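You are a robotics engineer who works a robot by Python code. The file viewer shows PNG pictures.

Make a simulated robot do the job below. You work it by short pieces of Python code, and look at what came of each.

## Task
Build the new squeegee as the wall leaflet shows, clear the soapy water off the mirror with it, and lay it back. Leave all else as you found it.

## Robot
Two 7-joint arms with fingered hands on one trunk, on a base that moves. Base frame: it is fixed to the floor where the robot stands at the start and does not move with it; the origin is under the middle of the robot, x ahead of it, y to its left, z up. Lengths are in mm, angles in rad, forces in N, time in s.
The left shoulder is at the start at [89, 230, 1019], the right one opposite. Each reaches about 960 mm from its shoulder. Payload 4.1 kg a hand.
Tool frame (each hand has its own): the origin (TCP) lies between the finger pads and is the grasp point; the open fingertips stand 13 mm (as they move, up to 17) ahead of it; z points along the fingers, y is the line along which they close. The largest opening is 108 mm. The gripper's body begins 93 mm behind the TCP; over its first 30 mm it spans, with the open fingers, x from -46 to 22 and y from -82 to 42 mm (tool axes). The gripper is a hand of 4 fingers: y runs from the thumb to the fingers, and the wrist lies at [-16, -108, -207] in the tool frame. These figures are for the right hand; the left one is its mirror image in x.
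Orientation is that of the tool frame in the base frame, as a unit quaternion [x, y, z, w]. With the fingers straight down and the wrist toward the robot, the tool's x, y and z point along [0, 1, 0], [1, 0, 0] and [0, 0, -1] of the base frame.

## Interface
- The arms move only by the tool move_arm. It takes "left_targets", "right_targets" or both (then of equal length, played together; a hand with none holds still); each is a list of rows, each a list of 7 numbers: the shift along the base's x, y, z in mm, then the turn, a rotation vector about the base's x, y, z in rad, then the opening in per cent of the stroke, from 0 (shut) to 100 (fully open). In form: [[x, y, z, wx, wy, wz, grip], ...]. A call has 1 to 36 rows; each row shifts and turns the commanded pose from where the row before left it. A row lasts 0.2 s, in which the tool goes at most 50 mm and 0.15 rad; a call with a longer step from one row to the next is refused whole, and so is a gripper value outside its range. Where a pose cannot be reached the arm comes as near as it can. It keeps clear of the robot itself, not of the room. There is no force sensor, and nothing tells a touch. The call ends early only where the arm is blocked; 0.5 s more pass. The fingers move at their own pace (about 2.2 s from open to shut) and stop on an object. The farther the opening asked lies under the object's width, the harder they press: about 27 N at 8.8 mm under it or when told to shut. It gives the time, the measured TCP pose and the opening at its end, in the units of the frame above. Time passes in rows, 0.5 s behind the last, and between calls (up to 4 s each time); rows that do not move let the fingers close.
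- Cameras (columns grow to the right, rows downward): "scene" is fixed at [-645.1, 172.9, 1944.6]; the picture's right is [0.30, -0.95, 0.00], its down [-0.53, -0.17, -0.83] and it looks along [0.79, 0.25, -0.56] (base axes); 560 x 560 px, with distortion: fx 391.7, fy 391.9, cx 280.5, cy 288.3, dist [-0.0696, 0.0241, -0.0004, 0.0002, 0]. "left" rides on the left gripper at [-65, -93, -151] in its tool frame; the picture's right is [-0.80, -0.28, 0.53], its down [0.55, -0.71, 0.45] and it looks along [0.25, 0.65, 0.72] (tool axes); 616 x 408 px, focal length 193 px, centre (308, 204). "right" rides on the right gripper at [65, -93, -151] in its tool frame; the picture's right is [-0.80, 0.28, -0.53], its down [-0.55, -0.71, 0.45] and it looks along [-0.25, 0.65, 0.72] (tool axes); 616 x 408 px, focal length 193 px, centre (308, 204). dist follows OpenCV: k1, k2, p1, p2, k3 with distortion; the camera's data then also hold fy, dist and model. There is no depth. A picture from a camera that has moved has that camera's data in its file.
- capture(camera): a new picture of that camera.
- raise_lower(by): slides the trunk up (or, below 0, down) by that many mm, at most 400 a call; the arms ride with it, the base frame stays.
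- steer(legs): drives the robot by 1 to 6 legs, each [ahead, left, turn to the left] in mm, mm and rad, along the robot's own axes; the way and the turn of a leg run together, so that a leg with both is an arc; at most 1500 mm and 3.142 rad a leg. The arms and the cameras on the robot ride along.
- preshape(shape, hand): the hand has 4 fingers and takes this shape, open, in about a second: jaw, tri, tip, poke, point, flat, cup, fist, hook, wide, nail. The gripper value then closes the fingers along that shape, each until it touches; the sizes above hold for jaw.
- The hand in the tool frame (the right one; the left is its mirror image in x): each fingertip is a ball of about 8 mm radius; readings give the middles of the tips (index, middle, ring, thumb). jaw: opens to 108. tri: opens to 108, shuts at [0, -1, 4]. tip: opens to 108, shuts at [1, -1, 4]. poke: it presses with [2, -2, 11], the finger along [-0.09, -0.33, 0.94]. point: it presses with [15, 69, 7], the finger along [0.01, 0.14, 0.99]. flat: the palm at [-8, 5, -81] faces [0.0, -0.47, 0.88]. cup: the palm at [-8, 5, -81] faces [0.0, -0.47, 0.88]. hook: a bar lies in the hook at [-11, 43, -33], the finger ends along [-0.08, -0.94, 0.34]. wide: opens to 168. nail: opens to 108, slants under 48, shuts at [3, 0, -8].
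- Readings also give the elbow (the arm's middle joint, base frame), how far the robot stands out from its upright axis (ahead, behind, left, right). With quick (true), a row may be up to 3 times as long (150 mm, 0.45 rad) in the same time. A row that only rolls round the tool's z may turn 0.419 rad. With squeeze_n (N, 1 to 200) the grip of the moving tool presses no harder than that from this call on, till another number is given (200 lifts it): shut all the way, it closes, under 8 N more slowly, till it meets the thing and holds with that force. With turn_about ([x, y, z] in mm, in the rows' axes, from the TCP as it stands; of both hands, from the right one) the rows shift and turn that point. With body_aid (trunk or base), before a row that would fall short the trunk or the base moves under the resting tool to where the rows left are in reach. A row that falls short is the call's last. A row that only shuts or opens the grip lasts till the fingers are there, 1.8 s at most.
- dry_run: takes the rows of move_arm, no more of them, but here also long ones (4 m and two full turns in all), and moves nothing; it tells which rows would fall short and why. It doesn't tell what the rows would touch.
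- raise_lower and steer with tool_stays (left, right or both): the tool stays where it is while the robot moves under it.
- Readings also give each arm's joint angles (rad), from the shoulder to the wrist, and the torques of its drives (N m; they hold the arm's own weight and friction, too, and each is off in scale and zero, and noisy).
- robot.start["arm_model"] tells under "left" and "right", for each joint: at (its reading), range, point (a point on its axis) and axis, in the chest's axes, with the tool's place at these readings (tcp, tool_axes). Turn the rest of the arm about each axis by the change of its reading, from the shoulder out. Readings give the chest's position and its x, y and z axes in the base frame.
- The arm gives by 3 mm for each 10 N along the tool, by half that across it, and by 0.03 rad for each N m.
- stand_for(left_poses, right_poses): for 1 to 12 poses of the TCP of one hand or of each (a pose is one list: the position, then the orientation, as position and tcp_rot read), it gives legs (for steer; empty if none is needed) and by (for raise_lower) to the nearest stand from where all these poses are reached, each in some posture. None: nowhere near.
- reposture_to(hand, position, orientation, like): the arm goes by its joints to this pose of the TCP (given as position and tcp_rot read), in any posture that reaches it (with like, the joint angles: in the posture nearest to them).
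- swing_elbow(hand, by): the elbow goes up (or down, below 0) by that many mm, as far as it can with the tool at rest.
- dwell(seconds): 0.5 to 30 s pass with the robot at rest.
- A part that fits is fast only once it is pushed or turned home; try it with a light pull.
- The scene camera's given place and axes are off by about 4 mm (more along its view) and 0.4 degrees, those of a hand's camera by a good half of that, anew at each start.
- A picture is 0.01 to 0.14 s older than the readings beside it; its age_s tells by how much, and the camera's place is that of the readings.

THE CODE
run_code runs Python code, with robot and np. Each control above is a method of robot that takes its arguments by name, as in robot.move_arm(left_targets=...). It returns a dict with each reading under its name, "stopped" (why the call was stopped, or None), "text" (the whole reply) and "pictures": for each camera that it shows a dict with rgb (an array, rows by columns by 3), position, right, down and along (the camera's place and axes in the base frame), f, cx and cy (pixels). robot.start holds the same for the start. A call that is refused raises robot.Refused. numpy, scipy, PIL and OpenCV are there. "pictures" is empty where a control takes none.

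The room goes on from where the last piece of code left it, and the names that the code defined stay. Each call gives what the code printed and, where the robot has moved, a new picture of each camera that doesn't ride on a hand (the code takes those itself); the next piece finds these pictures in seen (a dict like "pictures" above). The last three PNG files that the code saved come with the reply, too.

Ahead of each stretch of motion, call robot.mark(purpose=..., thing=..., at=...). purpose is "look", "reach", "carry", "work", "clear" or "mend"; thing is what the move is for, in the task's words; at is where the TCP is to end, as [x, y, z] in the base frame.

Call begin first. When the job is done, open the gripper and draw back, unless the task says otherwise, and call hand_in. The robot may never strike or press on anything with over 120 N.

Request:
begin()

```text
The code runs in /workdir/runs/start0.
clock: 0.0
left_position: [585.7, 291.6, 1329.6]
left_tcp_rot: [0.707, 0.707, -0.001, 0.001]
left_finger_gap: 107.6
left_shape: jaw
left_fingertips: [[-8.7, 60.7, 4.4], [11.2, 61.0, 3.5], [27.7, 61.7, -0.9], [6.7, -61.3, 2.6]]
left_joint angles: [2.107, 1.093, -0.867, 1.311, 1.531, -2.016, 0.705]
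left_joint torques: [15.69, 1.34, 5.47, -0.98, -1.06, 0.49, 0.05]
left_elbow: [323.3, 427.6, 1252.7]
right_position: [678.5, -147.7, 1324.4]
right_tcp_rot: [0.707, 0.707, -0.001, -0.001]
right_finger_gap: 107.6
right_shape: jaw
right_fingertips: [[9.3, 60.8, 4.1], [-10.7, 61.9, 4.1], [-27.7, 62.0, -0.1], [-7.2, -60.6, 1.9]]
right_joint angles: [2.321, 0.682, -1.332, 0.367, -1.555, 1.737, -2.943]
right_joint torques: [22.87, 4.66, 2.98, -2.3, 0.74, -1.37, 0.18]
right_elbow: [349.2, -265.1, 1299.1]
trunk travel left (down, up): [-494.0, 446.0]
robot x, y, heading: [-1.0, -2.7, -0.002]
stands out: [761.0, 289.0, 509.0, 322.0]
chest position: [4.5, 1.7, 987.5]
chest axes: [[1.0, 0.0, -0.0042], [0.0, 1.0, -0.0006], [0.0042, 0.0006, 1.0]]
at 0 s; pictures: scene
```

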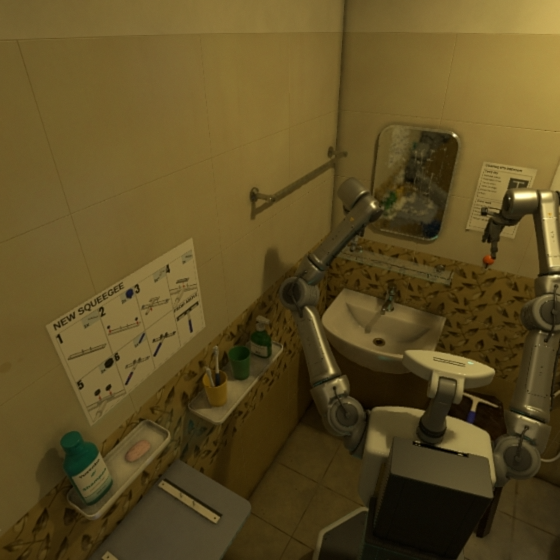

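```python
from PIL import Image
import cv2, json
print({k:v for k,v in robot.start.items() if k not in('pictures','text')})
def save(p,name,s=1,crop=None):
    im=Image.fromarray(p['rgb'])
    if crop: im=im.crop(crop)
    if s!=1: im=im.resize((int(im.width*s),int(im.height*s)),Image.LANCZOS)
    im.save(name)
P={}
for c in ['scene','left','right']:
    r=robot.capture(camera=c); P[c]=r['pictures'][c]
    print({k:v for k,v in P[c].items() if k!='rgb'})
save(P['scene'],'s.png',2.5);save(P['left'],'l.png',2);save(P['right'],'r.png',2)
```

```text
{'stopped': None, 'clock': 0.0, 'left_position': [585.7, 291.6, 1329.6], 'left_tcp_rot': [0.707, 0.707, -0.001, 0.001], 'left_finger_gap': 107.6, 'left_shape': 'jaw', 'left_fingertips': [[-8.7, 60.7, 4.4], [11.2, 61.0, 3.5], [27.7, 61.7, -0.9], [6.7, -61.3, 2.6]], 'left_joint angles': [2.107, 1.093, -0.867, 1.311, 1.531, -2.016, 0.705], 'left_joint torques': [15.69, 1.34, 5.47, -0.98, -1.06, 0.49, 0.05], 'left_elbow': [323.3, 427.6, 1252.7], 'right_position': [678.5, -147.7, 1324.4], 'right_tcp_rot': [0.707, 0.707, -0.001, -0.001], 'right_finger_gap': 107.6, 'right_shape': 'jaw', 'right_fingertips': [[9.3, 60.8, 4.1], [-10.7, 61.9, 4.1], [-27.7, 62.0, -0.1], [-7.2, -60.6, 1.9]], 'right_joint angles': [2.321, 0.682, -1.332, 0.367, -1.555, 1.737, -2.943], 'right_joint torques': [22.87, 4.66, 2.98, -2.3, 0.74, -1.37, 0.18], 'right_elbow': [349.2, -265.1, 1299.1], 'trunk travel left (down, up)': [-494.0, 446.0], 'robot x, y, heading': [-1.0, -2.7, -0.002], 'stands out': [761.0, 289.0, 509.0, 322.0], 'chest position': [4.5, 1.7, 987.5], 'chest axes': [[1.0, 0.0, -0.0042], [0.0, 1.0, -0.0006], [0.0042, 0.0006, 1.0]], 'arm_model': {'left': {'at': [2.10591, 1.0931, -0.86813, 1.31092, 1.53083, -2.01498, 0.70494], 'range': [[-1.15192, 2.96706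], [-0.40143, 2.56563], [-2.56563, 2.56563], [0.03491, 2.51327], [-2.86234, 2.86234], [-2.00713, 2.00713], [-3.00197, 3.00197]], 'point': [[65.9, 165.0, 0.7], [84.5, 228.9, 32.2], [153.5, 294.9, 96.0], [318.9, 425.0, 264.9], [366.3, 386.8, 356.8], [463.9, 305.2, 552.9], [497.3, 305.2, 509.2]], 'axis': [[0.0012, -0.9551, -0.2961], [-0.5134, -0.2547, 0.8195], [-0.6012, -0.5746, -0.5553], [0.7875, -0.3082, -0.5338], [-0.2855, 0.5851, -0.759], [-0.5143, -0.7618, -0.3938], [-0.6075, -0.0004, 0.7943]], 'slides': [False, False, False, False, False, False, False], 'tcp': [573.6, 289.0, 346.7], 'tool_axes': [[-0.0005, 1.0, 0.0002], [1.0, 0.0005, 0.0072], [0.0072, 0.0002, -1.0]]}, 'right': {'at': [2.32146, 0.68312, -1.33134, 0.36722, -1.55596, 1.73713, -2.94263], 'range': [[-1.15192, 2.96706], [-0.40143, 2.56563], [-2.56563, 2.56563], [0.03491, 2.51327], [-2.86234, 2.86234], [-2.00713, 2.00713], [-3.00197, 3.00197]], 'point': [[65.9, -166.3, 0.5], [81.6, -229.1, 35.4], [159.2, -248.7, 117.9], [343.4, -263.4, 314.5], [418.5, -273.7, 394.6], [558.1, -166.2, 548.2], [591.5, -166.2, 504.5]], 'axis': [[-0.0012, -0.9555, 0.2949], [0.685, -0.2156, -0.6959], [0.6752, -0.1706, 0.7176], [-0.7303, -0.0185, 0.6828], [0.6673, 0.1945, 0.719], [-0.1569, 0.9804, -0.1196], [0.6075, 0.0004, -0.7943]], 'slides': [False, False, False, False, False, False, False], 'tcp': [667.8, -149.9, 342.0], 'tool_axes': [[0.0001, 1.0, 0.0005], [1.0, -0.0001, 0.0072], [0.0072, 0.0005, -1.0]]}}}
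{'position': array([-645.1,  172.9, 1944.6]), 'right': array([ 0.3002, -0.9539,  0.    ]), 'down': array([-0.5296, -0.1667, -0.8317]), 'along': array([ 0.7933,  0.2497, -0.5552]), 'f': 391.7, 'cx': 280.5, 'cy': 288.3, 'fy': 391.9, 'dist': array([-0.0696,  0.0241, -0.0004,  0.0002,  0.    ]), 'model': 'radial', 'age_s': 0.105}
{'position': array([ 492.3,  227.3, 1479.9]), 'right': array([-0.2835, -0.799 , -0.5302]), 'down': array([-0.7059,  0.5482, -0.4486]), 'along': array([ 0.6491,  0.2472, -0.7194]), 'f': 192.9, 'cx': 308.0, 'cy': 204.0, 'age_s': 0.037}
{'position': array([ 587.7,  -83.3, 1475.8]), 'right': array([ 0.2849, -0.7971,  0.5323]), 'down': array([-0.707 , -0.5498, -0.4449]), 'along': array([ 0.6474, -0.2495, -0.7202]), 'f': 192.9, 'cx': 308.0, 'cy': 204.0, 'age_s': 0.044}
at 0 s; pictures: s.png, l.png, r.png
```

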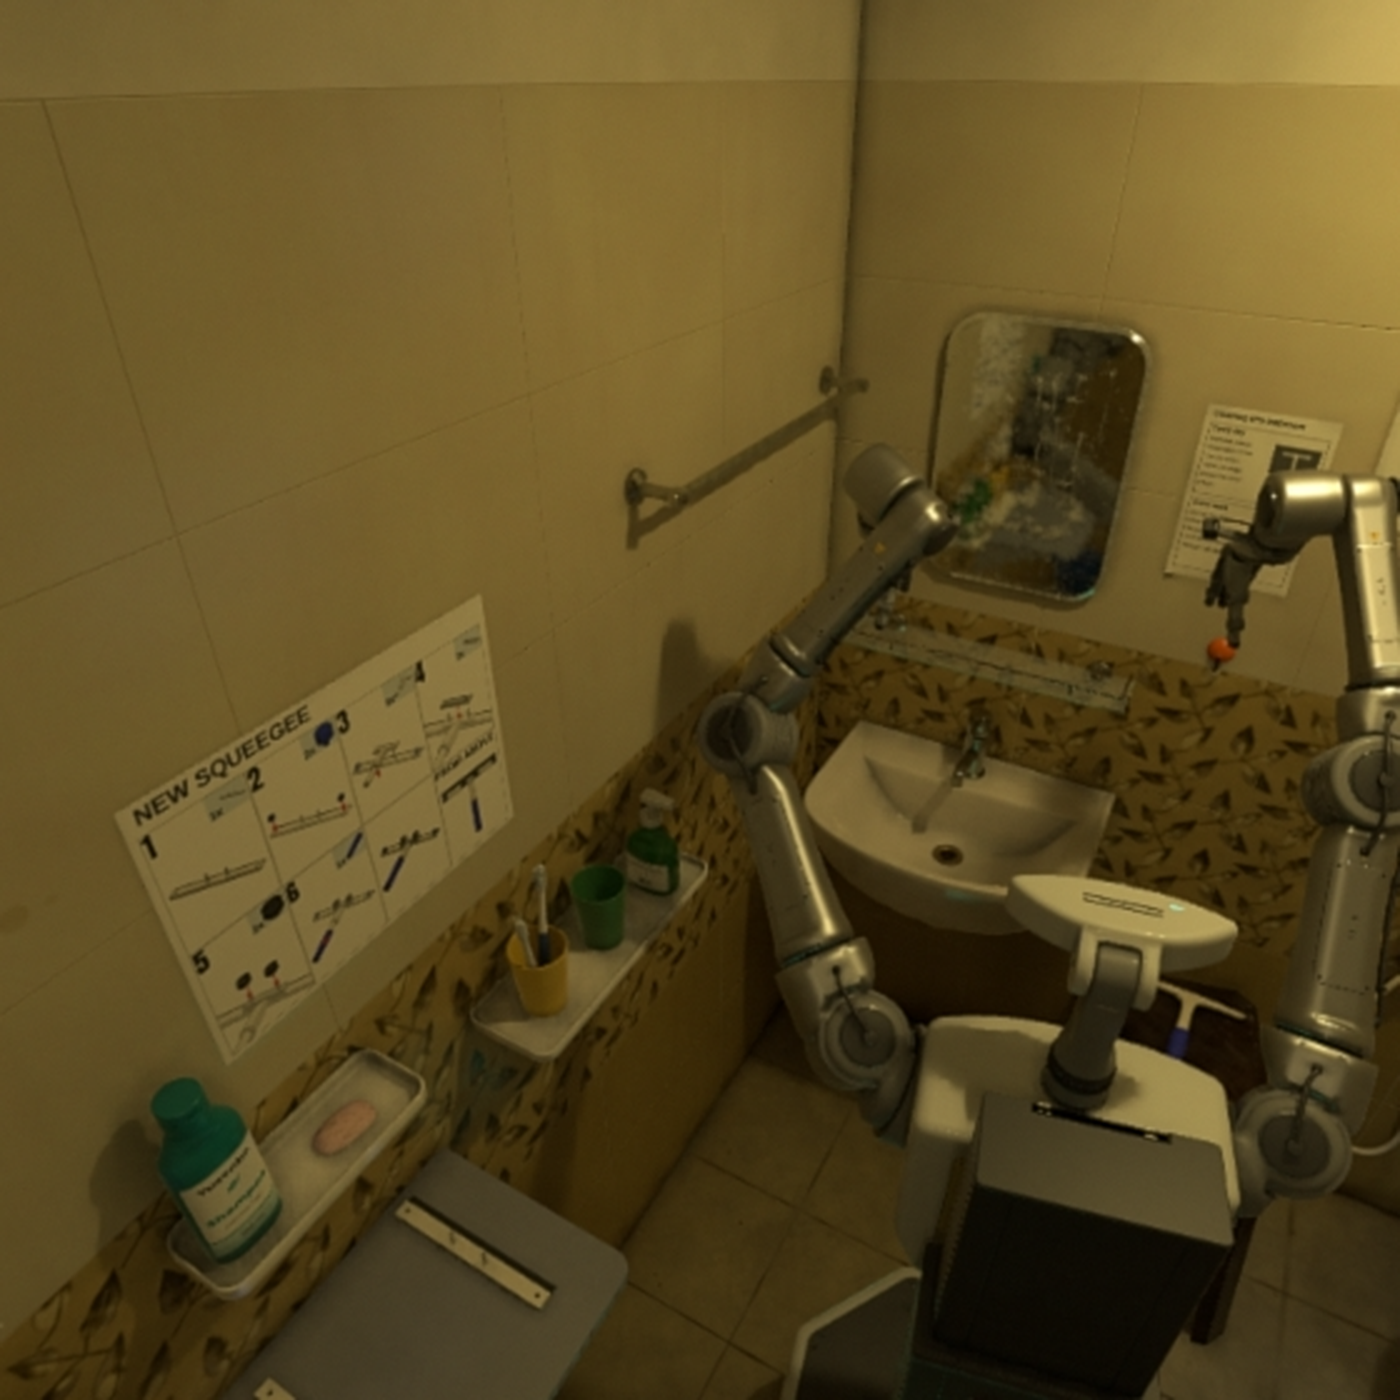

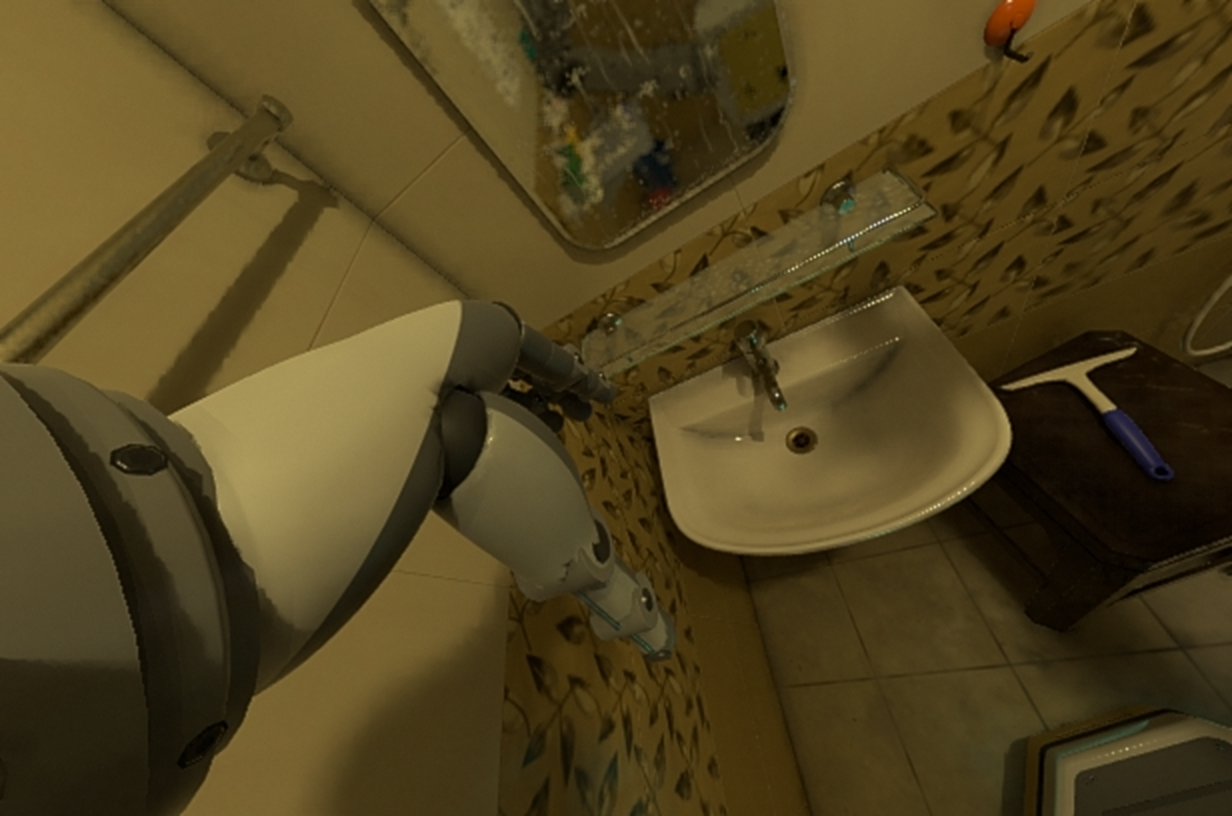

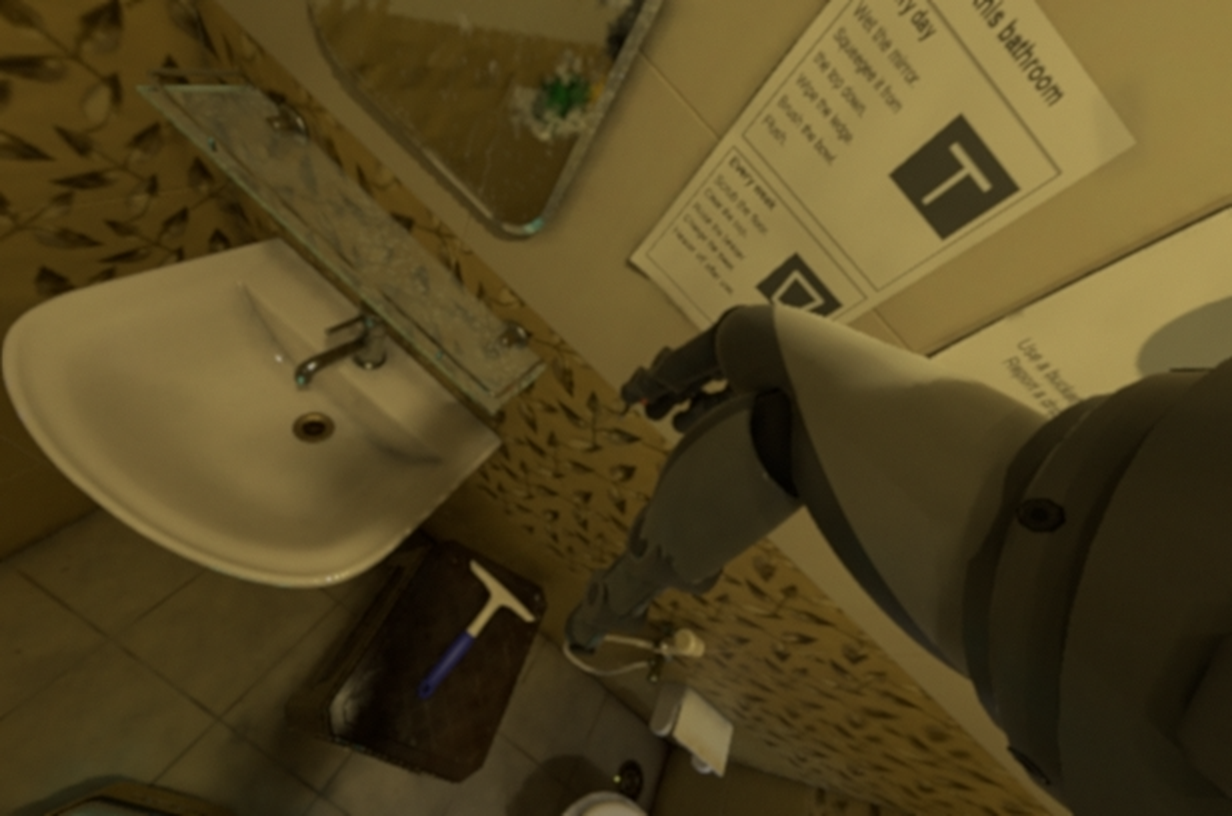

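```python
ims=[]
for i in range(12):
    ims.append(robot.capture(camera='scene')['pictures']['scene']['rgb'].astype(float))
av=np.mean(ims,0)
print(np.std(ims,0).mean())
S0=dict(P['scene']);S0['rgb']=av.clip(0,255).astype(np.uint8)
src=np.float32([[114,815],[481,595],[513,813],[229,1064]])/2.5
H=cv2.getPerspectiveTransform(src,np.float32([[20,20],[1380,20],[1380,940],[20,940]]))
w=cv2.warpPerspective(av.astype(np.float32),H,(1400,960),flags=cv2.INTER_CUBIC)
w=(w/np.percentile(w.reshape(-1,3),90,axis=0)*230).clip(0,255).astype(np.uint8)
Image.fromarray(w).save('leaf.png')
save(S0,'t.png',6,(60,420,280,560))
```

```text
0.714359889997267
at 0 s; pictures: leaf.png, t.png
```

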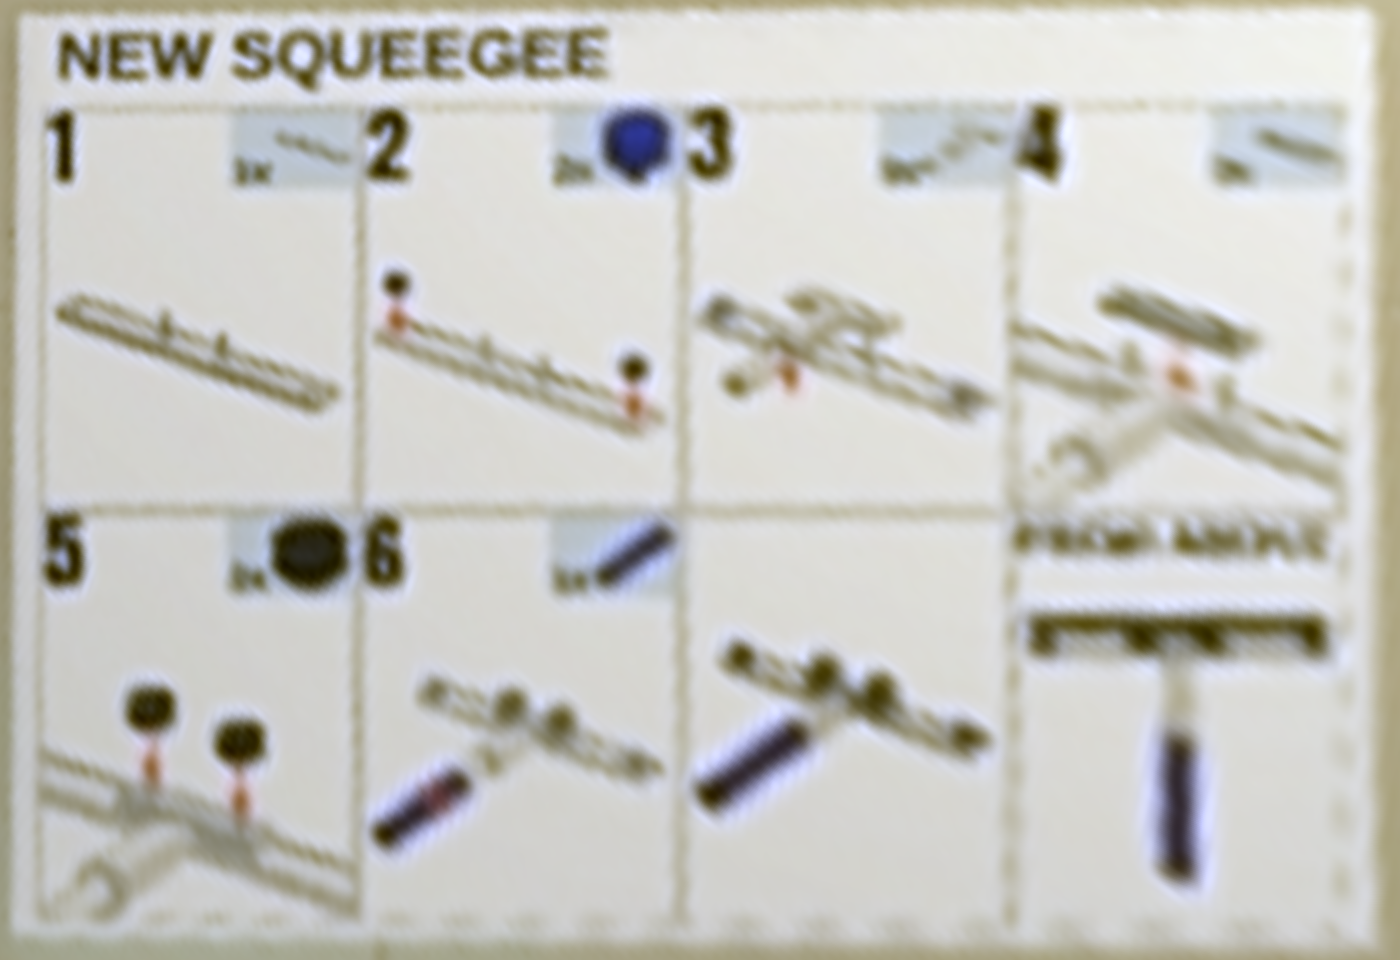

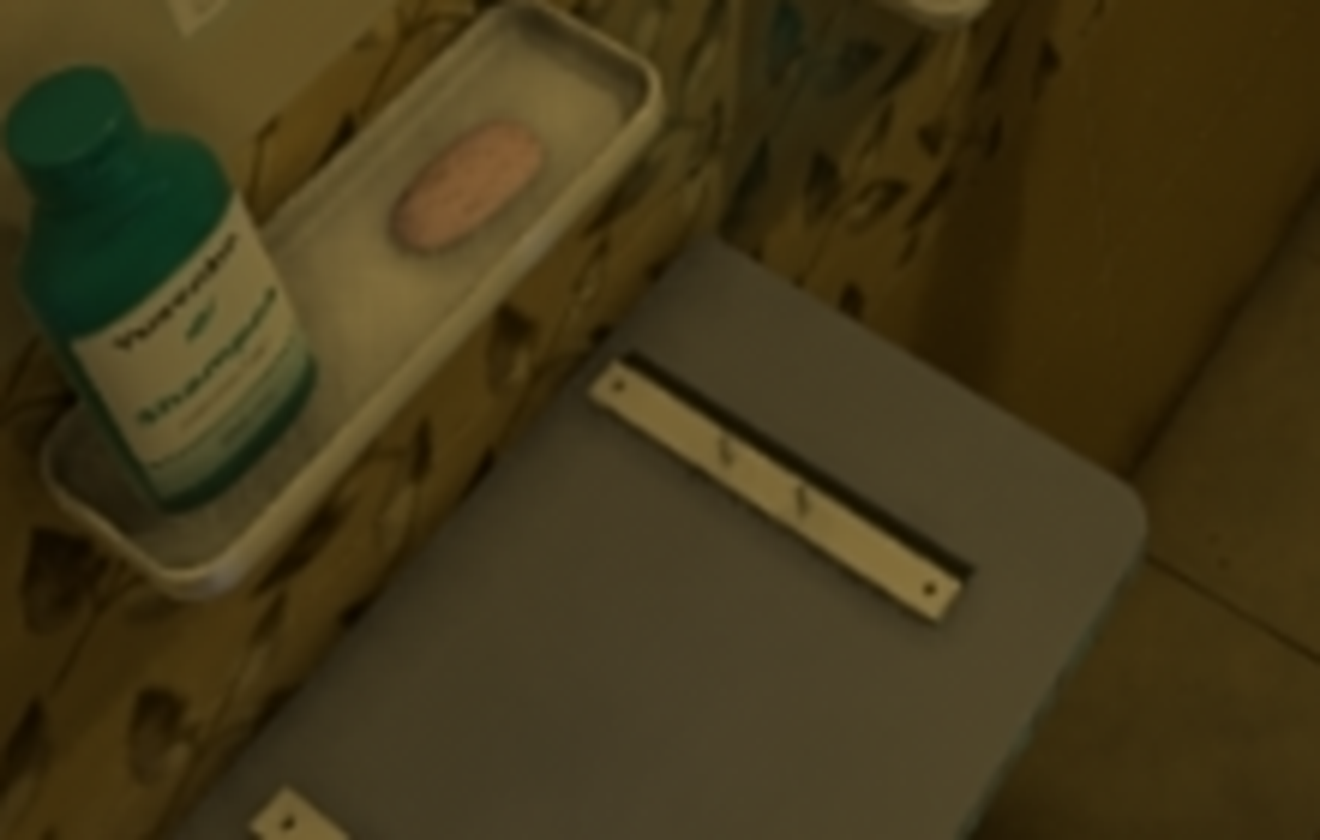

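```python
from scipy.spatial.transform import Rotation as Rot
np.set_printoptions(precision=1,suppress=True,linewidth=160)
def ray(p,u,v):
    if 'dist' in p:
        K=np.array([[p['f'],0,p['cx']],[0,p.get('fy',p['f']),p['cy']],[0,0,1.]])
        x,y=cv2.undistortPoints(np.array([[[u,v]]],float),K,np.array(p['dist']))[0,0]
    else: x,y=(u-p['cx'])/p['f'],(v-p['cy'])/p['f']
    d=np.array(p['right'])*x+np.array(p['down'])*y+np.array(p['along'])
    return np.array(p['position'],float),d/np.linalg.norm(d)
def proj(p,X):
    X=np.atleast_2d(np.array(X,float))-p['position']
    c=np.c_[X@p['right'],X@p['down'],X@p['along']]
    x,y=c[:,0]/c[:,2],c[:,1]/c[:,2]
    if 'dist' in p:
        k1,k2,p1,p2,k3=p['dist'];r2=x*x+y*y;g=1+k1*r2+k2*r2*r2+k3*r2**3
        x,y=x*g+2*p1*x*y+p2*(r2+2*x*x),y*g+p1*(r2+2*y*y)+2*p2*x*y
    return np.c_[p['cx']+p['f']*x,p['cy']+p.get('fy',p['f'])*y]
def onplane(p,u,v,ax,val):
    o,d=ray(p,u,v);return o+d*(val-o[ax])/d[ax]
def tri(*obs):
    A=np.zeros((3,3));b=np.zeros(3);rs=[ray(*o) for o in obs]
    for o,d in rs:
        M=np.eye(3)-np.outer(d,d);A+=M;b+=M@o
    X=np.linalg.solve(A,b)
    return X,np.array([np.linalg.norm(np.cross(X-o,d)) for o,d in rs])
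S,L,R=P['scene'],P['left'],P['right']
print('drain',tri((S,947/2.5,853/2.5),(L,801/2,440/2),(R,313/2,427/2)))
print('sink back right',tri((S,1114/2.5,796/2.5),(L,903/2,287/2),(R,501/2,441/2)))
print('sink back left',tri((S,864/2.5,722/2.5),(L,650/2,398/2),(R,281/2,238/2)))
print('old handle end',tri((L,1163/2,472/2),(R,426/2,691/2)))
print('shelf right bracket',tri((S,1101/2.5,669/2.5),(L,838/2,192/2),(R,515/2,335/2)))
print('rail far',tri((S,862/2.5,385/2.5),(L,272/2,110/2)))
print('rail far base',tri((S,828/2.5,380/2.5),(L,228/2,148/2)))
for uv in [(690,1150),(780,1010),(630,1245)]: print('floor',onplane(S,uv[0]/2.5,uv[1]/2.5,2,0))
```

```text
drain (array([849.1, 152.2, 691.4]), array([5. , 4.8, 1.5]))
sink back right (array([ 942.4, -128.1,  823.4]), array([6.8, 5.5, 3.7]))
sink back left (array([1048.7,  362. ,  829.5]), array([7.4, 6. , 4.5]))
old handle end (array([ 577.2, -279.2,  493.7]), array([2., 2.]))
shelf right bracket (array([ 957.1,  -51.2, 1074.1]), array([6.7, 4.9, 2.6]))
rail far (array([ 997.3,  413.1, 1515.5]), array([1.5, 1.5]))
rail far base (array([ 991.3,  468.2, 1521.2]), array([0.3, 0.3]))
floor [521.5 565.9   0. ]
floor [954.8 470.9  -0. ]
floor [283.7 615.3   0. ]
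at 0 s; pictures: none, as the robot has not moved
```

```python
th=np.radians(-12.3)
E=np.array([[np.cos(th),np.sin(th),0],[-np.sin(th),np.cos(th),0],[0,0,1]])
def toR(X): return np.array(X,float)@E.T
def toB(X): return np.array(X,float)@E
def onR(p,u,v,ax,val):
    o,d=ray(p,u,v);o=toR(o);d=toR(d);return o+d*(val-o[ax])/d[ax]
print('cam',toR(S['position']))
for n,uv in dict(l1=(114,815),l2=(481,595),l3=(513,813),l4=(229,1064),tab=(448,1148),soapshelf=(372,1050),soapshelf2=(168,1240),cupshelf=(472,1015),cupshelf2=(690,855),rail=(635,487)).items():
    print(n,onR(S,uv[0]/2.5,uv[1]/2.5,1,663))
def tp(u,v): return (60+u/6-.42,420+v/6-.42)
for z in (700,750,800):
    print(z,[onR(S,*tp(*uv),2,z) for uv in [(710,235),(1160,500),(960,835),(618,385),(930,588),(727,468),(803,517),(288,823)]])
for uv in [(428,1090),(232,1298)]: print([onR(S,uv[0]/2.5,uv[1]/2.5,2,z) for z in (950,1000,1050)])
for uv in [(548,1060),(708,872)]: print([onR(S,uv[0]/2.5,uv[1]/2.5,2,z) for z in (950,1000,1050)])
for uv in [(950,312),(1155,330),(1095,605),(925,570)]: print('mirror',onR(S,uv[0]/2.5,uv[1]/2.5,0,940))
for uv in [(910,1272),(800,1335),(795,1390)]: print('base',[onplane(S,uv[0]/2.5,uv[1]/2.5,2,z) for z in (200,300)])
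print(robot.start['text'])
```

```text
cam [-667.1   31.5 1944.6]
l1 [-413.3  663.  1506.7]
l2 [  -9.   663.  1505.8]
l3 [  -5.7  663.  1222.6]
l4 [-408.7  663.  1218.8]
tab [-208.1  663.   820.1]
soapshelf [-269.1  663.  1083.4]
soapshelf2 [-518.3  663.  1094. ]
cupshelf [-125.9  663.   990.7]
cupshelf2 [398.8 663.  847.1]
rail [ 276.2  663.  1526.7]
700 [array([-160.1,  735.5,  700. ]), array([-158.7,  423.5,  700. ]), array([-343. ,  417.6,  700. ]), array([-256.6,  717.2,  700. ]), array([-257. ,  500.8,  700. ]), array([-261.6,  633.6,  700. ]), array([-261.4,  581.2,  700. ]), array([-504. ,  698.5,  700. ])]
750 [array([-180.5,  707.2,  750. ]), array([-179.1,  407.8,  750. ]), array([-356. ,  402.1,  750. ]), array([-273.1,  689.6,  750. ]), array([-273.5,  482. ,  750. ]), array([-277.9,  609.4,  750. ]), array([-277.7,  559.2,  750. ]), array([-510.5,  671.7,  750. ])]
800 [array([-200.8,  678.9,  800. ]), array([-199.5,  392. ,  800. ]), array([-369. ,  386.6,  800. ]), array([-289.6,  662.1,  800. ]), array([-289.9,  463.1,  800. ]), array([-294.2,  585.3,  800. ]), array([-294. ,  537.1,  800. ]), array([-517.1,  644.9,  800. ])]
[array([-215.3,  661.6,  950. ]), array([-238.,  630., 1000.]), array([-260.7,  598.3, 1050. ])]
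[array([-497.6,  663.7,  950. ]), array([-506.1,  631.9, 1000. ]), array([-514.7,  600.1, 1050. ])]
[array([-109.1,  564.9,  950. ]), array([-137.1,  538.1, 1000. ]), array([-165.2,  511.2, 1050. ])]
[array([279.4, 561.4, 950. ]), array([ 231.8,  534.8, 1000. ]), array([ 184.2,  508.1, 1050. ])]
mirror [ 940.   497.9 1635.2]
mirror [ 940.   190.  1644.1]
mirror [ 940.   183.5 1198.1]
mirror [ 940.   483.9 1191.5]
base [array([288.6,  81. , 200. ]), array([235.1,  86.3, 300. ])]
base [array([128.3, 242.9, 200. ]), array([ 84. , 238.9, 300. ])]
base [array([ 43.1, 231.5, 200. ]), array([  3.6, 228.1, 300. ])]
clock: 0.0
left_position: [585.7, 291.6, 1329.6]
left_tcp_rot: [0.707, 0.707, -0.001, 0.001]
left_finger_gap: 107.6
left_shape: jaw
left_fingertips: [[-8.7, 60.7, 4.4], [11.2, 61.0, 3.5], [27.7, 61.7, -0.9], [6.7, -61.3, 2.6]]
left_joint angles: [2.107, 1.093, -0.867, 1.311, 1.531, -2.016, 0.705]
left_joint torques: [15.69, 1.34, 5.47, -0.98, -1.06, 0.49, 0.05]
left_elbow: [323.3, 427.6, 1252.7]
right_position: [678.5, -147.7, 1324.4]
right_tcp_rot: [0.707, 0.707, -0.001, -0.001]
right_finger_gap: 107.6
right_shape: jaw
right_fingertips: [[9.3, 60.8, 4.1], [-10.7, 61.9, 4.1], [-27.7, 62.0, -0.1], [-7.2, -60.6, 1.9]]
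right_joint angles: [2.321, 0.682, -1.332, 0.367, -1.555, 1.737, -2.943]
right_joint torques: [22.87, 4.66, 2.98, -2.3, 0.74, -1.37, 0.18]
right_elbow: [349.2, -265.1, 1299.1]
trunk travel left (down, up): [-494.0, 446.0]
robot x, y, heading: [-1.0, -2.7, -0.002]
stands out: [761.0, 289.0, 509.0, 322.0]
chest position: [4.5, 1.7, 987.5]
chest axes: [[1.0, 0.0, -0.0042], [0.0, 1.0, -0.0006], [0.0042, 0.0006, 1.0]]
at 0 s; pictures: none, as the robot has not moved
```

```python
from scipy.optimize import least_squares
AM=robot.start['arm_model']
ST=dict(robot.start)
def fk(h,q,st=None,pts=False):
    st=st or ST
    m=AM[h];Rm=np.eye(3);t=np.zeros(3);ps=[]
    for i in range(7):
        a=np.array(m['axis'][i]);a=a/np.linalg.norm(a);p=np.array(m['point'][i])
        ps.append(Rm@p+t)
        r=Rot.from_rotvec(a*(q[i]-m['at'][i])).as_matrix()
        t=t+Rm@(p-r@p);Rm=Rm@r
    C=np.array(st['chest axes']).T;c=np.array(st['chest position'])
    X=C@(Rm@np.array(m['tcp'])+t)+c;O=C@Rm@np.array(m['tool_axes']).T
    if pts: return X,O,np.array(ps)@C.T+c
    return X,O
print(fk('left',ST['left_joint angles'],pts=True))
def ik(h,X,O,q0,st=None,w=0.02):
    rg=np.array(AM[h]['range']);q0=np.clip(q0,rg[:,0]+1e-3,rg[:,1]-1e-3)
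    def f(q):
        x,o=fk(h,q,st)
        return np.r_[(x-X)/100,Rot.from_matrix(o@O.T).as_rotvec()*2,w*(q-q0)]
    s=least_squares(f,q0,bounds=(rg[:,0],rg[:,1]))
    return s.x,np.linalg.norm(s.fun[:6])
D0=np.array([[0,1,0],[1,0,0],[0,0,-1.]]).T
rng=np.random.default_rng(0)
with np.printoptions(precision=2):
  for h,sg in (('left',1),('right',-1)):
    rg=np.array(AM[h]['range'])
    for k in range(14):
        q,e=ik(h,np.array([520,sg*120,600.]),D0,rng.uniform(rg[:,0],rg[:,1])*.7,w=0.002)
        if e<.01: print(h,q,fk(h,q,pts=True)[2][3].round())
r=robot.dry_run(left_targets=[[-170,-80,-380,0,0,0,100]],right_targets=[[-260,-60,-380,0,0,0,100]])
print(r)
for uv in [(628,778),(600,810),(660,815),(290,710),(460,780),(545,590)]: print(onR(R,uv[0]/2,uv[1]/2,2,0),onR(R,uv[0]/2,uv[1]/2,2,420))
```

```text
(array([ 578.9,  290.7, 1332.3]), array([[ 0.,  1.,  0.],
       [ 1., -0., -0.],
       [-0.,  0., -1.]]), array([[  70.4,  166.7,  987.8],
       [  89.1,  230.6, 1019.2],
       [ 158.4,  296.6, 1082.8],
       [ 324.3,  426.8, 1251.1],
       [ 371.9,  388.6, 1342.9],
       [ 469.9,  307.1, 1538.9],
       [ 503.2,  307.1, 1495.1]]))
left [ 0.42  0.56 -0.53  2.12 -2.85  1.65 -2.33] [258. 415. 698.]
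left [ 0.08 -0.4  -0.2   2.07 -0.46 -1.53 -0.  ] [125.  84. 641.]
left [ 0.89  0.84 -1.12  2.09 -2.62  1.45 -1.76] [362. 464. 851.]
left [ 1.37  0.84 -1.69  2.07 -2.52  1.24 -1.32] [428. 419. 984.]
left [ 1.17  0.87 -1.45  2.08 -2.55  1.33 -1.51] [404. 447. 930.]
left [ 0.08 -0.4  -0.2   2.07 -0.46 -1.53 -0.  ] [125.  84. 641.]
left [ 0.44  0.59 -0.95  2.2   0.11 -1.64  1.18] [256. 417. 698.]
left [ 0.85  0.85 -1.45  2.25  0.27 -1.48  1.69] [348. 469. 833.]
right [ 0.31  0.41 -0.77  2.18  0.   -1.68  0.93] [ 215. -364.  653.]
right [ 0.08 -0.4  -0.2   2.07 -0.46 -1.54 -0.01] [125. -82. 641.]
right [ 1.21  0.89 -1.87  2.26  0.3  -1.33  2.02] [ 401. -451.  935.]
right [ 0.76  0.82 -1.35  2.25  0.25 -1.51  1.6 ] [ 331. -466.  808.]
{'stopped': None, 'text': 'left hand would fall short: row 1 (row 1: joint 4 at its end (1 is at the shoulder); short by 103.0 mm and 0.0 rad; another posture of the arm reaches the last pose; with body_aid the robot looks for a place from which the rows are in reach)\nleft fingertips at the last pose, as now bent (base frame): [[474.0, 201.0, 946.0], [474.0, 220.0, 946.0], [475.0, 238.0, 950.0], [352.0, 217.0, 948.0]]\nright fingertips at the last pose, as now bent (base frame): [[478.0, -200.0, 940.0], [479.0, -219.0, 940.0], [479.0, -237.0, 944.0], [356.0, -216.0, 942.0]]', 'left hand would fall short': 'row 1 (row 1: joint 4 at its end (1 is at the shoulder); short by 103.0 mm and 0.0 rad; another posture of the arm reaches the last pose; with body_aid the robot looks for a place from which the rows are in reach)', 'left fingertips at the last pose, as now bent (base frame)': [[474.0, 201.0, 946.0], [474.0, 220.0, 946.0], [475.0, 238.0, 950.0], [352.0, 217.0, 948.0]], 'right fingertips at the last pose, as now bent (base frame)': [[478.0, -200.0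, 940.0], [479.0, -219.0, 940.0], [479.0, -237.0, 944.0], [356.0, -216.0, 942.0]], 'pictures': {}}
[ 787.1 -984.8    0. ] [ 731.6 -692.1  420. ]
[ 676.9 -926.4    0. ] [ 652.7 -650.3  420. ]
[  764.  -1150.3     0. ] [ 715.1 -810.4  420. ]
[453.9   7.4   0. ] [493.2  17.8 420. ]
[ 539.3 -473.9   -0. ] [ 554.3 -326.6  420. ]
[1069.4 -384.2    0. ] [ 933.5 -262.4  420. ]
at 0 s; pictures: scene
```

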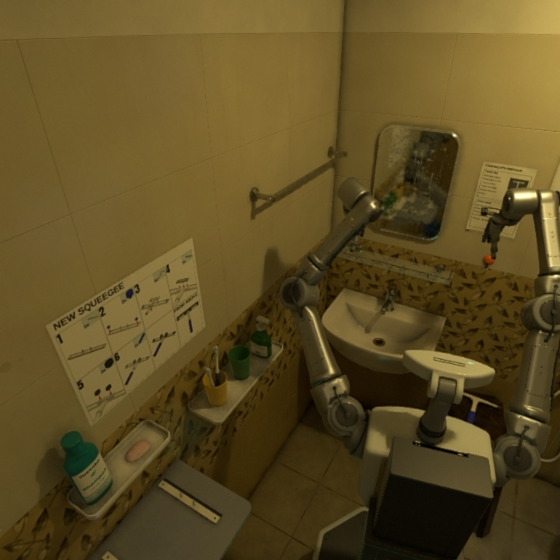

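```python
def avg(c,n=8):
    ps=[robot.capture(camera=c)['pictures'][c] for i in range(n)]
    p=dict(ps[0]);p['rgb']=np.mean([q['rgb'] for q in ps],0).round().astype(np.uint8);return p
def bright(p,g=0.75):
    a=p['rgb'].astype(float);a=a/np.array([1.0,0.85,0.45]);a=(a/np.percentile(a,99.5)).clip(0,1)**g*255
    q=dict(p);q['rgb']=a.astype(np.uint8);return q
L0=avg('left');R0=avg('right')
save(bright(L0),'l.png',5,(180,0,420,140));save(bright(S0),'s.png',8,(365,115,470,250));save(bright(R0),'r.png',5,(140,0,350,130))
def refl(p,u,v,z):
    o,d=ray(p,u,v);o=toR(o);d=toR(d);o=o+d*(935-o[0])/d[0];d=d*[-1,1,1];return o+d*(z-o[2])/d[2]
for n,p,uv in [('blue',L,(327,82)),('red',L,(330,99)),('yellow',L,(375,35)),('blueS',S,(434,230))]:
    print(n,refl(p,*uv,0),refl(p,*uv,300))
for uv in [(559,559),(559,480),(500,559)]: print(onR(S,*uv,2,0))
```

```text
blue [-1841.7   488.7     0. ] [-1177.    455.9   300. ]
red [-1348.3   531.9     0. ] [-783.6  490.4  300. ]
yellow [-2188.9  -397.2     0. ] [-1453.8  -250.4   300. ]
blueS [-1944.3   530.4     0. ] [-1253.    453.5   300. ]
[ 579.4 -698.2    0. ]
[1008.2 -704.8    0. ]
[ 451.3 -463.1    0. ]
at 0 s; pictures: l.png, s.png, r.png
```

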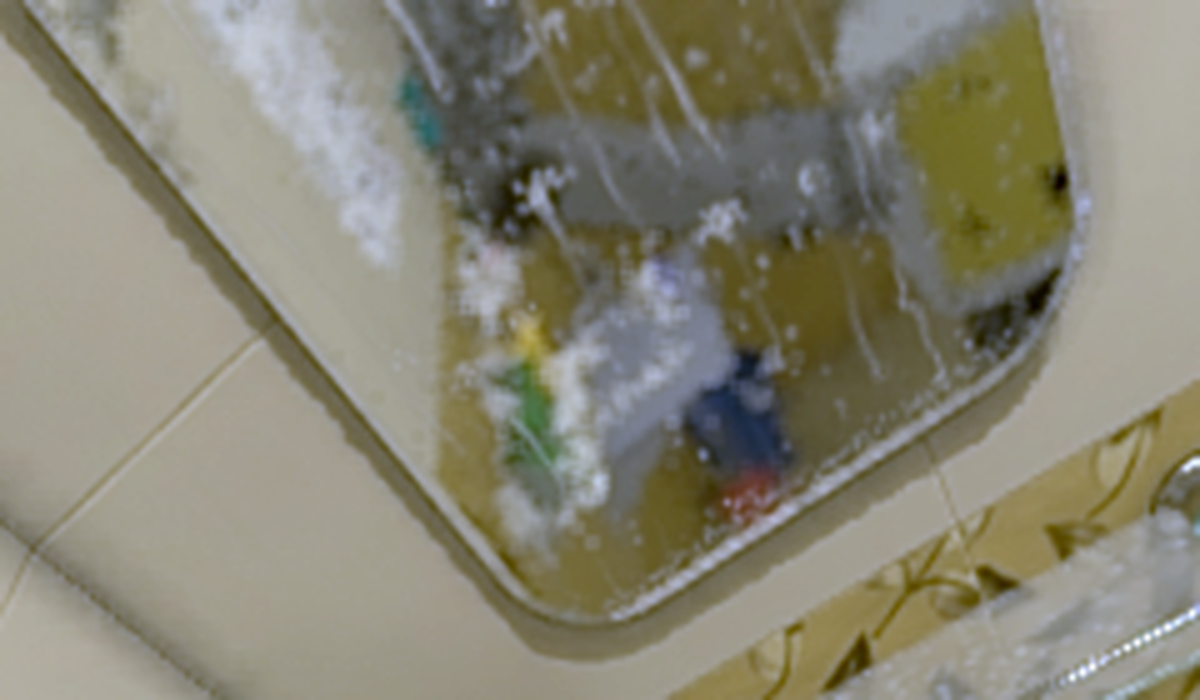

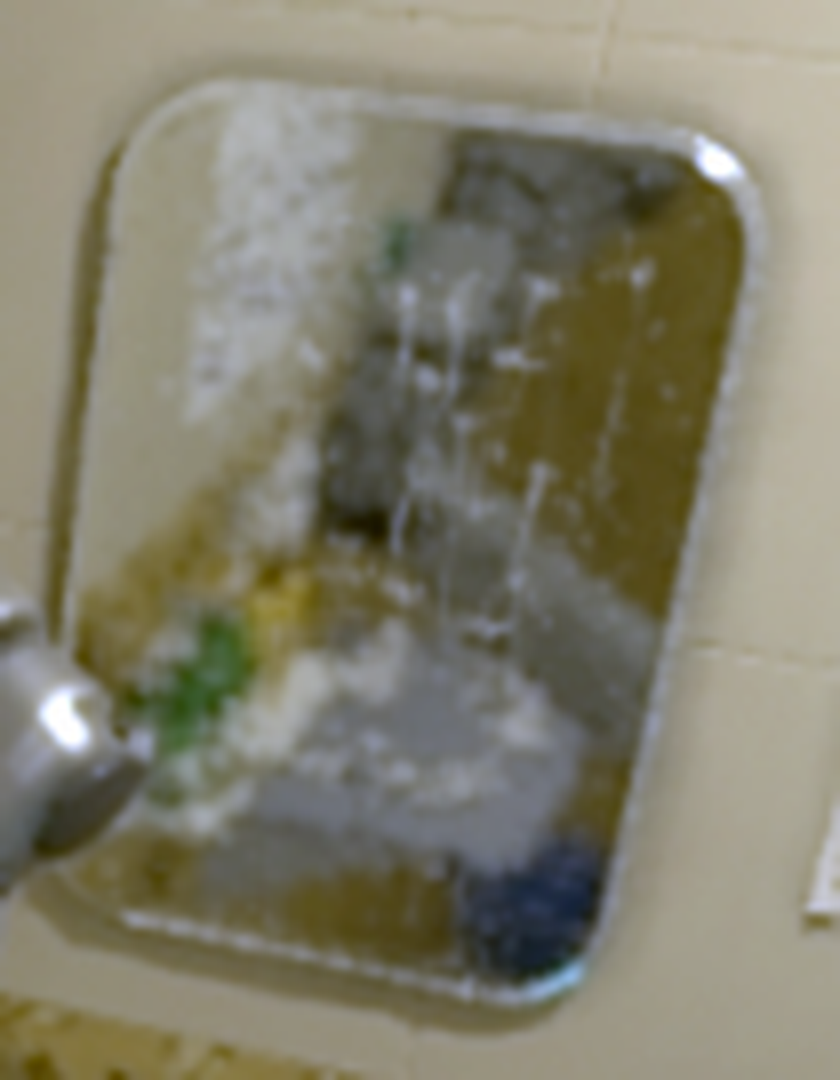

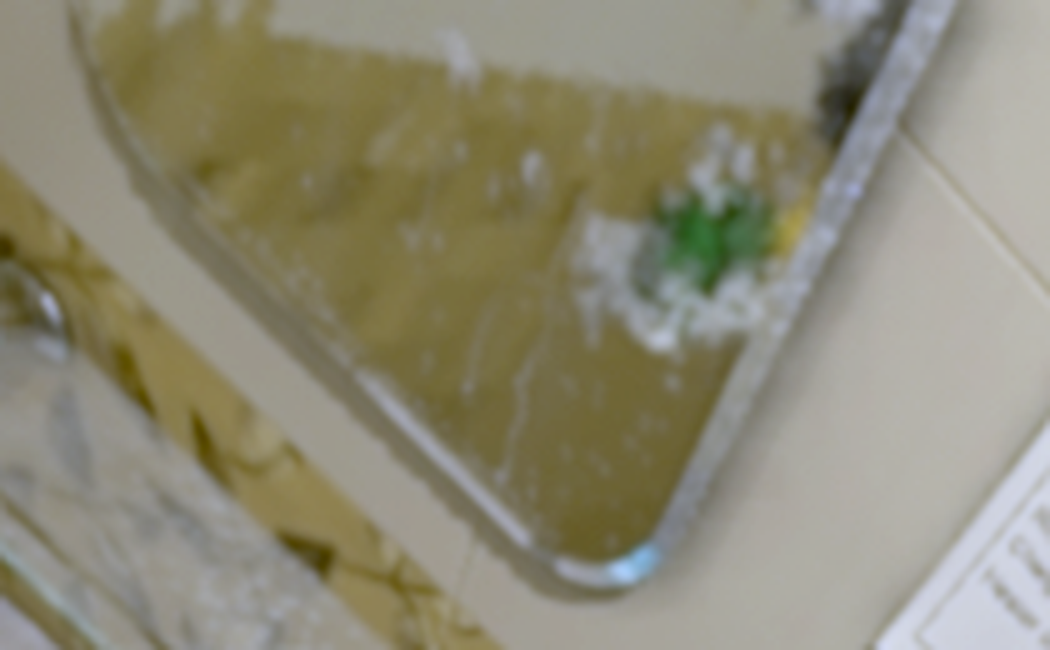

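```python
st2=dict(ST);st2['chest position']=list(np.array(ST['chest position'])+[0,0,330])
with np.printoptions(precision=2):
    ql=np.array(ST['left_joint angles']);qr=np.array(ST['right_joint angles'])
    for k in range(1,12):
        s=dict(ST);s['chest position']=list(np.array(ST['chest position'])+[0,0,30*k])
        ql,e1=ik('left',np.array(ST['left_position']),D0,ql,s);qr,e2=ik('right',np.array(ST['right_position']),D0,qr,s)
    print(ql,e1,qr,e2)
    for X in ([520,220,1330],[500,280,1330]):
        for tilt in (0,.3):
            q,e=ik('left',np.array(X),Rot.from_rotvec([0,-tilt,0]).as_matrix()@D0,ql,st2);print(X,tilt,q,e,fk('left',q,st2,True)[2][3])
    q,e=ik('right',np.array([540,-230,1020]),D0,np.array([.3,.4,-.7,2.1,0,-1.6,.9]),st2);print(q,e)
    for a in np.linspace(0,1,9):
        x,o,ps=fk('right',qr+(q-qr)*a,st2,True);print(x.round(),ps[3].round(),o[:,2])
```

```text
[ 1.4   1.44 -0.89  2.21  1.4  -1.48  1.12] 3.760098605968073e-05 [ 1.84  1.05 -1.37  1.51 -1.68  1.32 -2.25] 3.131400791616047e-05
[520, 220, 1330] 0 [ 1.5   1.38 -0.87  2.42  1.46 -1.6   1.4 ] 0.00011573807586678153 [ 294.02  544.53 1439.98]
[520, 220, 1330] 0.3 [ 1.08  1.02 -0.35  2.51  1.06 -2.01  1.27] 0.1919416395430613 [ 364.68  502.54 1292.23]
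[500, 280, 1330] 0 [ 1.42  1.59 -0.82  2.46  1.52 -1.49  1.26] 7.463252060730321e-05 [ 220.41  579.93 1444.89]
[500, 280, 1330] 0.3 [ 0.9   1.07 -0.06  2.51  1.16 -2.01  1.11] 0.2551701388085198 [ 324.34  533.64 1262.66]
[ 0.34  0.58 -0.44  2.33  0.31 -1.79  0.78] 0.00015947321490607455
[ 679. -148. 1324.] [ 380. -433. 1496.] [-0. -0. -1.]
[ 629.    6. 1310.] [ 404. -433. 1439.] [-0.17  0.63 -0.76]
[ 582.   91. 1371.] [ 417. -433. 1376.] [-0.27  0.96 -0.11]
[ 589.   88. 1448.] [ 418. -435. 1309.] [-0.02  0.82  0.57]
[ 644.   17. 1469.] [ 405. -436. 1242.] [0.5  0.36 0.79]
[ 700.  -76. 1402.] [ 379. -437. 1177.] [ 0.91 -0.1   0.4 ]
[ 709. -155. 1272.] [ 340. -436. 1117.] [ 0.91 -0.3  -0.28]
[ 651. -204. 1130.] [ 290. -432. 1064.] [ 0.52 -0.22 -0.82]
[ 540. -230. 1020.] [ 230. -426. 1020.] [ 0. -0. -1.]
at 0 s; pictures: none, as the robot has not moved
```

```python
with np.printoptions(precision=2):
    qr=np.array(ST['right_joint angles'])
    for X in ([560,-250,1250],[570,-220,1150]):
        q,e=ik('right',np.array(X),D0,np.array([1.5,1.1,-.9,1.9,1.2,-1.8,1.0]));print(q,e)
        for a in np.linspace(0,1,9):
            x,o,ps=fk('right',qr+(q-qr)*a,None,True);print(x.round(),toR(x).round(),ps[3].round(),o[:,2])
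def Rz(a): return Rot.from_rotvec([0,0,a]).as_matrix()
def camAt(p,xy,hd):
    M=E.T@Rz(np.radians(hd));q=dict(p)
    q['position']=M@p['position']+toB([*xy,0])
    for k in('right','down','along'):q[k]=M@p[k]
    return q
LF=toB([[-411,663,1506],[-7,663,1506],[-7,663,1221],[-411,663,1221]])
for xy,hd in [((-100,-150),60),((-150,-150),55),((-200,-150),50),((-100,-150),70),((-250,-150),60),((-450,-150),90)]:
    print(xy,hd,proj(camAt(L,xy,hd),LF).round().tolist())
```

```text
[ 1.88  1.15 -0.71  1.71  1.58 -2.01  0.98] 0.0001480385627049768
[ 674. -147. 1326.] [ 690.   -0. 1326.] [ 349. -261. 1301.] [ 0. -0. -1.]
[ 685.  -20. 1415.] [ 673.  127. 1415.] [ 356. -288. 1289.] [ 0.16  0.67 -0.73]
[ 634.   25. 1559.] [ 614.  159. 1559.] [ 361. -314. 1277.] [-0.01  1.    0.03]
[ 600.  -48. 1683.] [ 596.   80. 1683.] [ 364. -340. 1264.] [-0.08  0.62  0.78]
[ 630. -171. 1714.] [ 652.  -33. 1714.] [ 363. -366. 1250.] [ 0.26 -0.08  0.96]
[ 692. -253. 1639.] [ 730. -100. 1639.] [ 361. -391. 1237.] [ 0.75 -0.46  0.46]
[ 716. -264. 1501.] [ 756. -105. 1501.] [ 356. -415. 1223.] [ 0.88 -0.36 -0.3 ]
[ 666. -245. 1358.] [ 703.  -98. 1358.] [ 349. -438. 1210.] [ 0.53 -0.1  -0.84]
[ 560. -250. 1250.] [ 600. -125. 1250.] [ 339. -461. 1197.] [ 0.  0. -1.]
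[ 1.68  1.17 -0.7   1.97  1.54 -1.9   1.15] 8.22989604760009e-05
[ 674. -147. 1326.] [ 690.   -0. 1326.] [ 349. -261. 1301.] [ 0. -0. -1.]
[ 689.  -16. 1393.] [ 676.  131. 1393.] [ 363. -290. 1282.] [ 0.13  0.66 -0.74]
[ 644.   39. 1514.] [ 621.  175. 1514.] [ 372. -320. 1262.] [-0.04  1.   -0.02]
[ 619.  -16. 1623.] [ 608.  117. 1623.] [ 378. -349. 1242.] [-0.06  0.67  0.74]
[ 655. -119. 1648.] [ 666.   23. 1648.] [ 380. -378. 1221.] [0.34 0.04 0.94]
[ 716. -189. 1568.] [ 740.  -32. 1568.] [ 378. -405. 1200.] [ 0.84 -0.31  0.45]
[ 734. -204. 1423.] [ 761.  -43. 1423.] [ 373. -432. 1180.] [ 0.92 -0.23 -0.31]
[ 678. -199. 1270.] [ 705.  -50. 1270.] [ 364. -458. 1161.] [ 0.52 -0.04 -0.85]
[ 570. -220. 1150.] [ 604.  -94. 1150.] [ 351. -482. 1143.] [ 0. -0. -1.]
(-100, -150) 60 [[-274.0, 496.0], [123.0, 48.0], [300.0, 198.0], [171.0, 390.0]]
(-150, -150) 55 [[-371.0, 594.0], [108.0, 68.0], [292.0, 205.0], [166.0, 418.0]]
(-200, -150) 50 [[-494.0, 719.0], [93.0, 87.0], [282.0, 213.0], [160.0, 445.0]]
(-100, -150) 70 [[-65.0, 270.0], [227.0, -77.0], [349.0, 143.0], [214.0, 300.0]]
(-250, -150) 60 [[-98.0, 297.0], [223.0, -64.0], [341.0, 137.0], [223.0, 313.0]]
(-450, -150) 90 [[477.0, -396.0], [3816.0, -4726.0], [799.0, -199.0], [460.0, 54.0]]
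at 0 s; pictures: none, as the robot has not moved
```

```python
def upd(r):
    global ST
    ST={**ST,**{k:v for k,v in r.items() if k not in('pictures','text')}}
    if r.get('stopped'): print('STOPPED',r['stopped'])
    return r
def show(r=None,hs=('left','right')):
    for h in hs:
        print(h,'R',toR(ST[h+'_position']),'B',ST[h+'_position'],'q',ST[h+'_tcp_rot'],'gap',ST[h+'_finger_gap'],'\n  joints',ST[h+'_joint angles'],'elbowR',toR(ST[h+'_elbow']))
    b=ST['robot x, y, heading'];print('baseR',toR([b[0],b[1],0]),round(np.degrees(b[2]-th),1),'chest z',ST['chest position'][2],'out',ST['stands out'],'t',ST['clock'])
robot.mark(purpose='reach',thing='parts of the new squeegee',at=[560,-250,1270])
try:
    r=upd(robot.reposture_to(hand='right',position=[560,-250,1270],orientation=[0.7071,0.7071,0,0],like=[1.88,1.15,-0.71,1.71,1.58,-1.98,0.98]))
    print(r['text'])
except robot.Refused as e: print('refused',e)
show()
```

```text
clock: 6.1
left_position: [583.6, 290.3, 1329.0]
left_tcp_rot: [0.707, 0.707, -0.001, 0.001]
left_finger_gap: 107.6
left_shape: jaw
left_fingertips: [[-8.7, 60.7, 4.4], [11.2, 61.0, 3.5], [27.7, 61.7, -0.9], [6.7, -61.3, 2.6]]
left_joint angles: [2.107, 1.091, -0.869, 1.307, 1.531, -2.016, 0.703]
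left_joint torques: [16.02, 1.11, 5.1, -0.72, -1.14, 0.45, 0.08]
left_elbow: [324.6, 423.9, 1251.2]
right_position: [560.0, -249.6, 1270.0]
right_tcp_rot: [0.706, 0.708, -0.001, -0.002]
right_finger_gap: 107.7
right_shape: jaw
right_fingertips: [[9.3, 60.8, 4.1], [-10.7, 61.9, 4.1], [-27.7, 62.0, -0.1], [-7.2, -60.6, 1.9]]
right_joint angles: [2.304, 1.272, -1.323, 1.644, 1.82, -1.712, 0.909]
right_joint torques: [15.14, 0.31, 6.23, -6.44, -0.97, 0.61, 0.19]
right_elbow: [261.8, -464.1, 1270.6]
trunk travel left (down, up): [-494.0, 446.0]
robot x, y, heading: [-1.0, -2.7, -0.002]
stands out: [666.0, 289.0, 507.0, 538.0]
chest position: [4.6, 1.2, 986.7]
chest axes: [[1.0, 0.0, -0.0035], [0.0, 1.0, 0.0], [0.0035, 0.0, 1.0]]
left R [ 508.4  408.  1329. ] B [583.6, 290.3, 1329.0] q [0.707, 0.707, -0.001, 0.001] gap 107.6 
  joints [2.107, 1.091, -0.869, 1.307, 1.531, -2.016, 0.703] elbowR [ 226.8  483.3 1251.2]
right R [ 600.3 -124.6 1270. ] B [560.0, -249.6, 1270.0] q [0.706, 0.708, -0.001, -0.002] gap 107.7 
  joints [2.304, 1.272, -1.323, 1.644, 1.82, -1.712, 0.909] elbowR [ 354.7 -397.7 1270.6]
baseR [-0.4 -2.9  0. ] 12.2 chest z 986.7 out [666.0, 289.0, 507.0, 538.0] t 6.1
at 6 s; pictures: scene
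```

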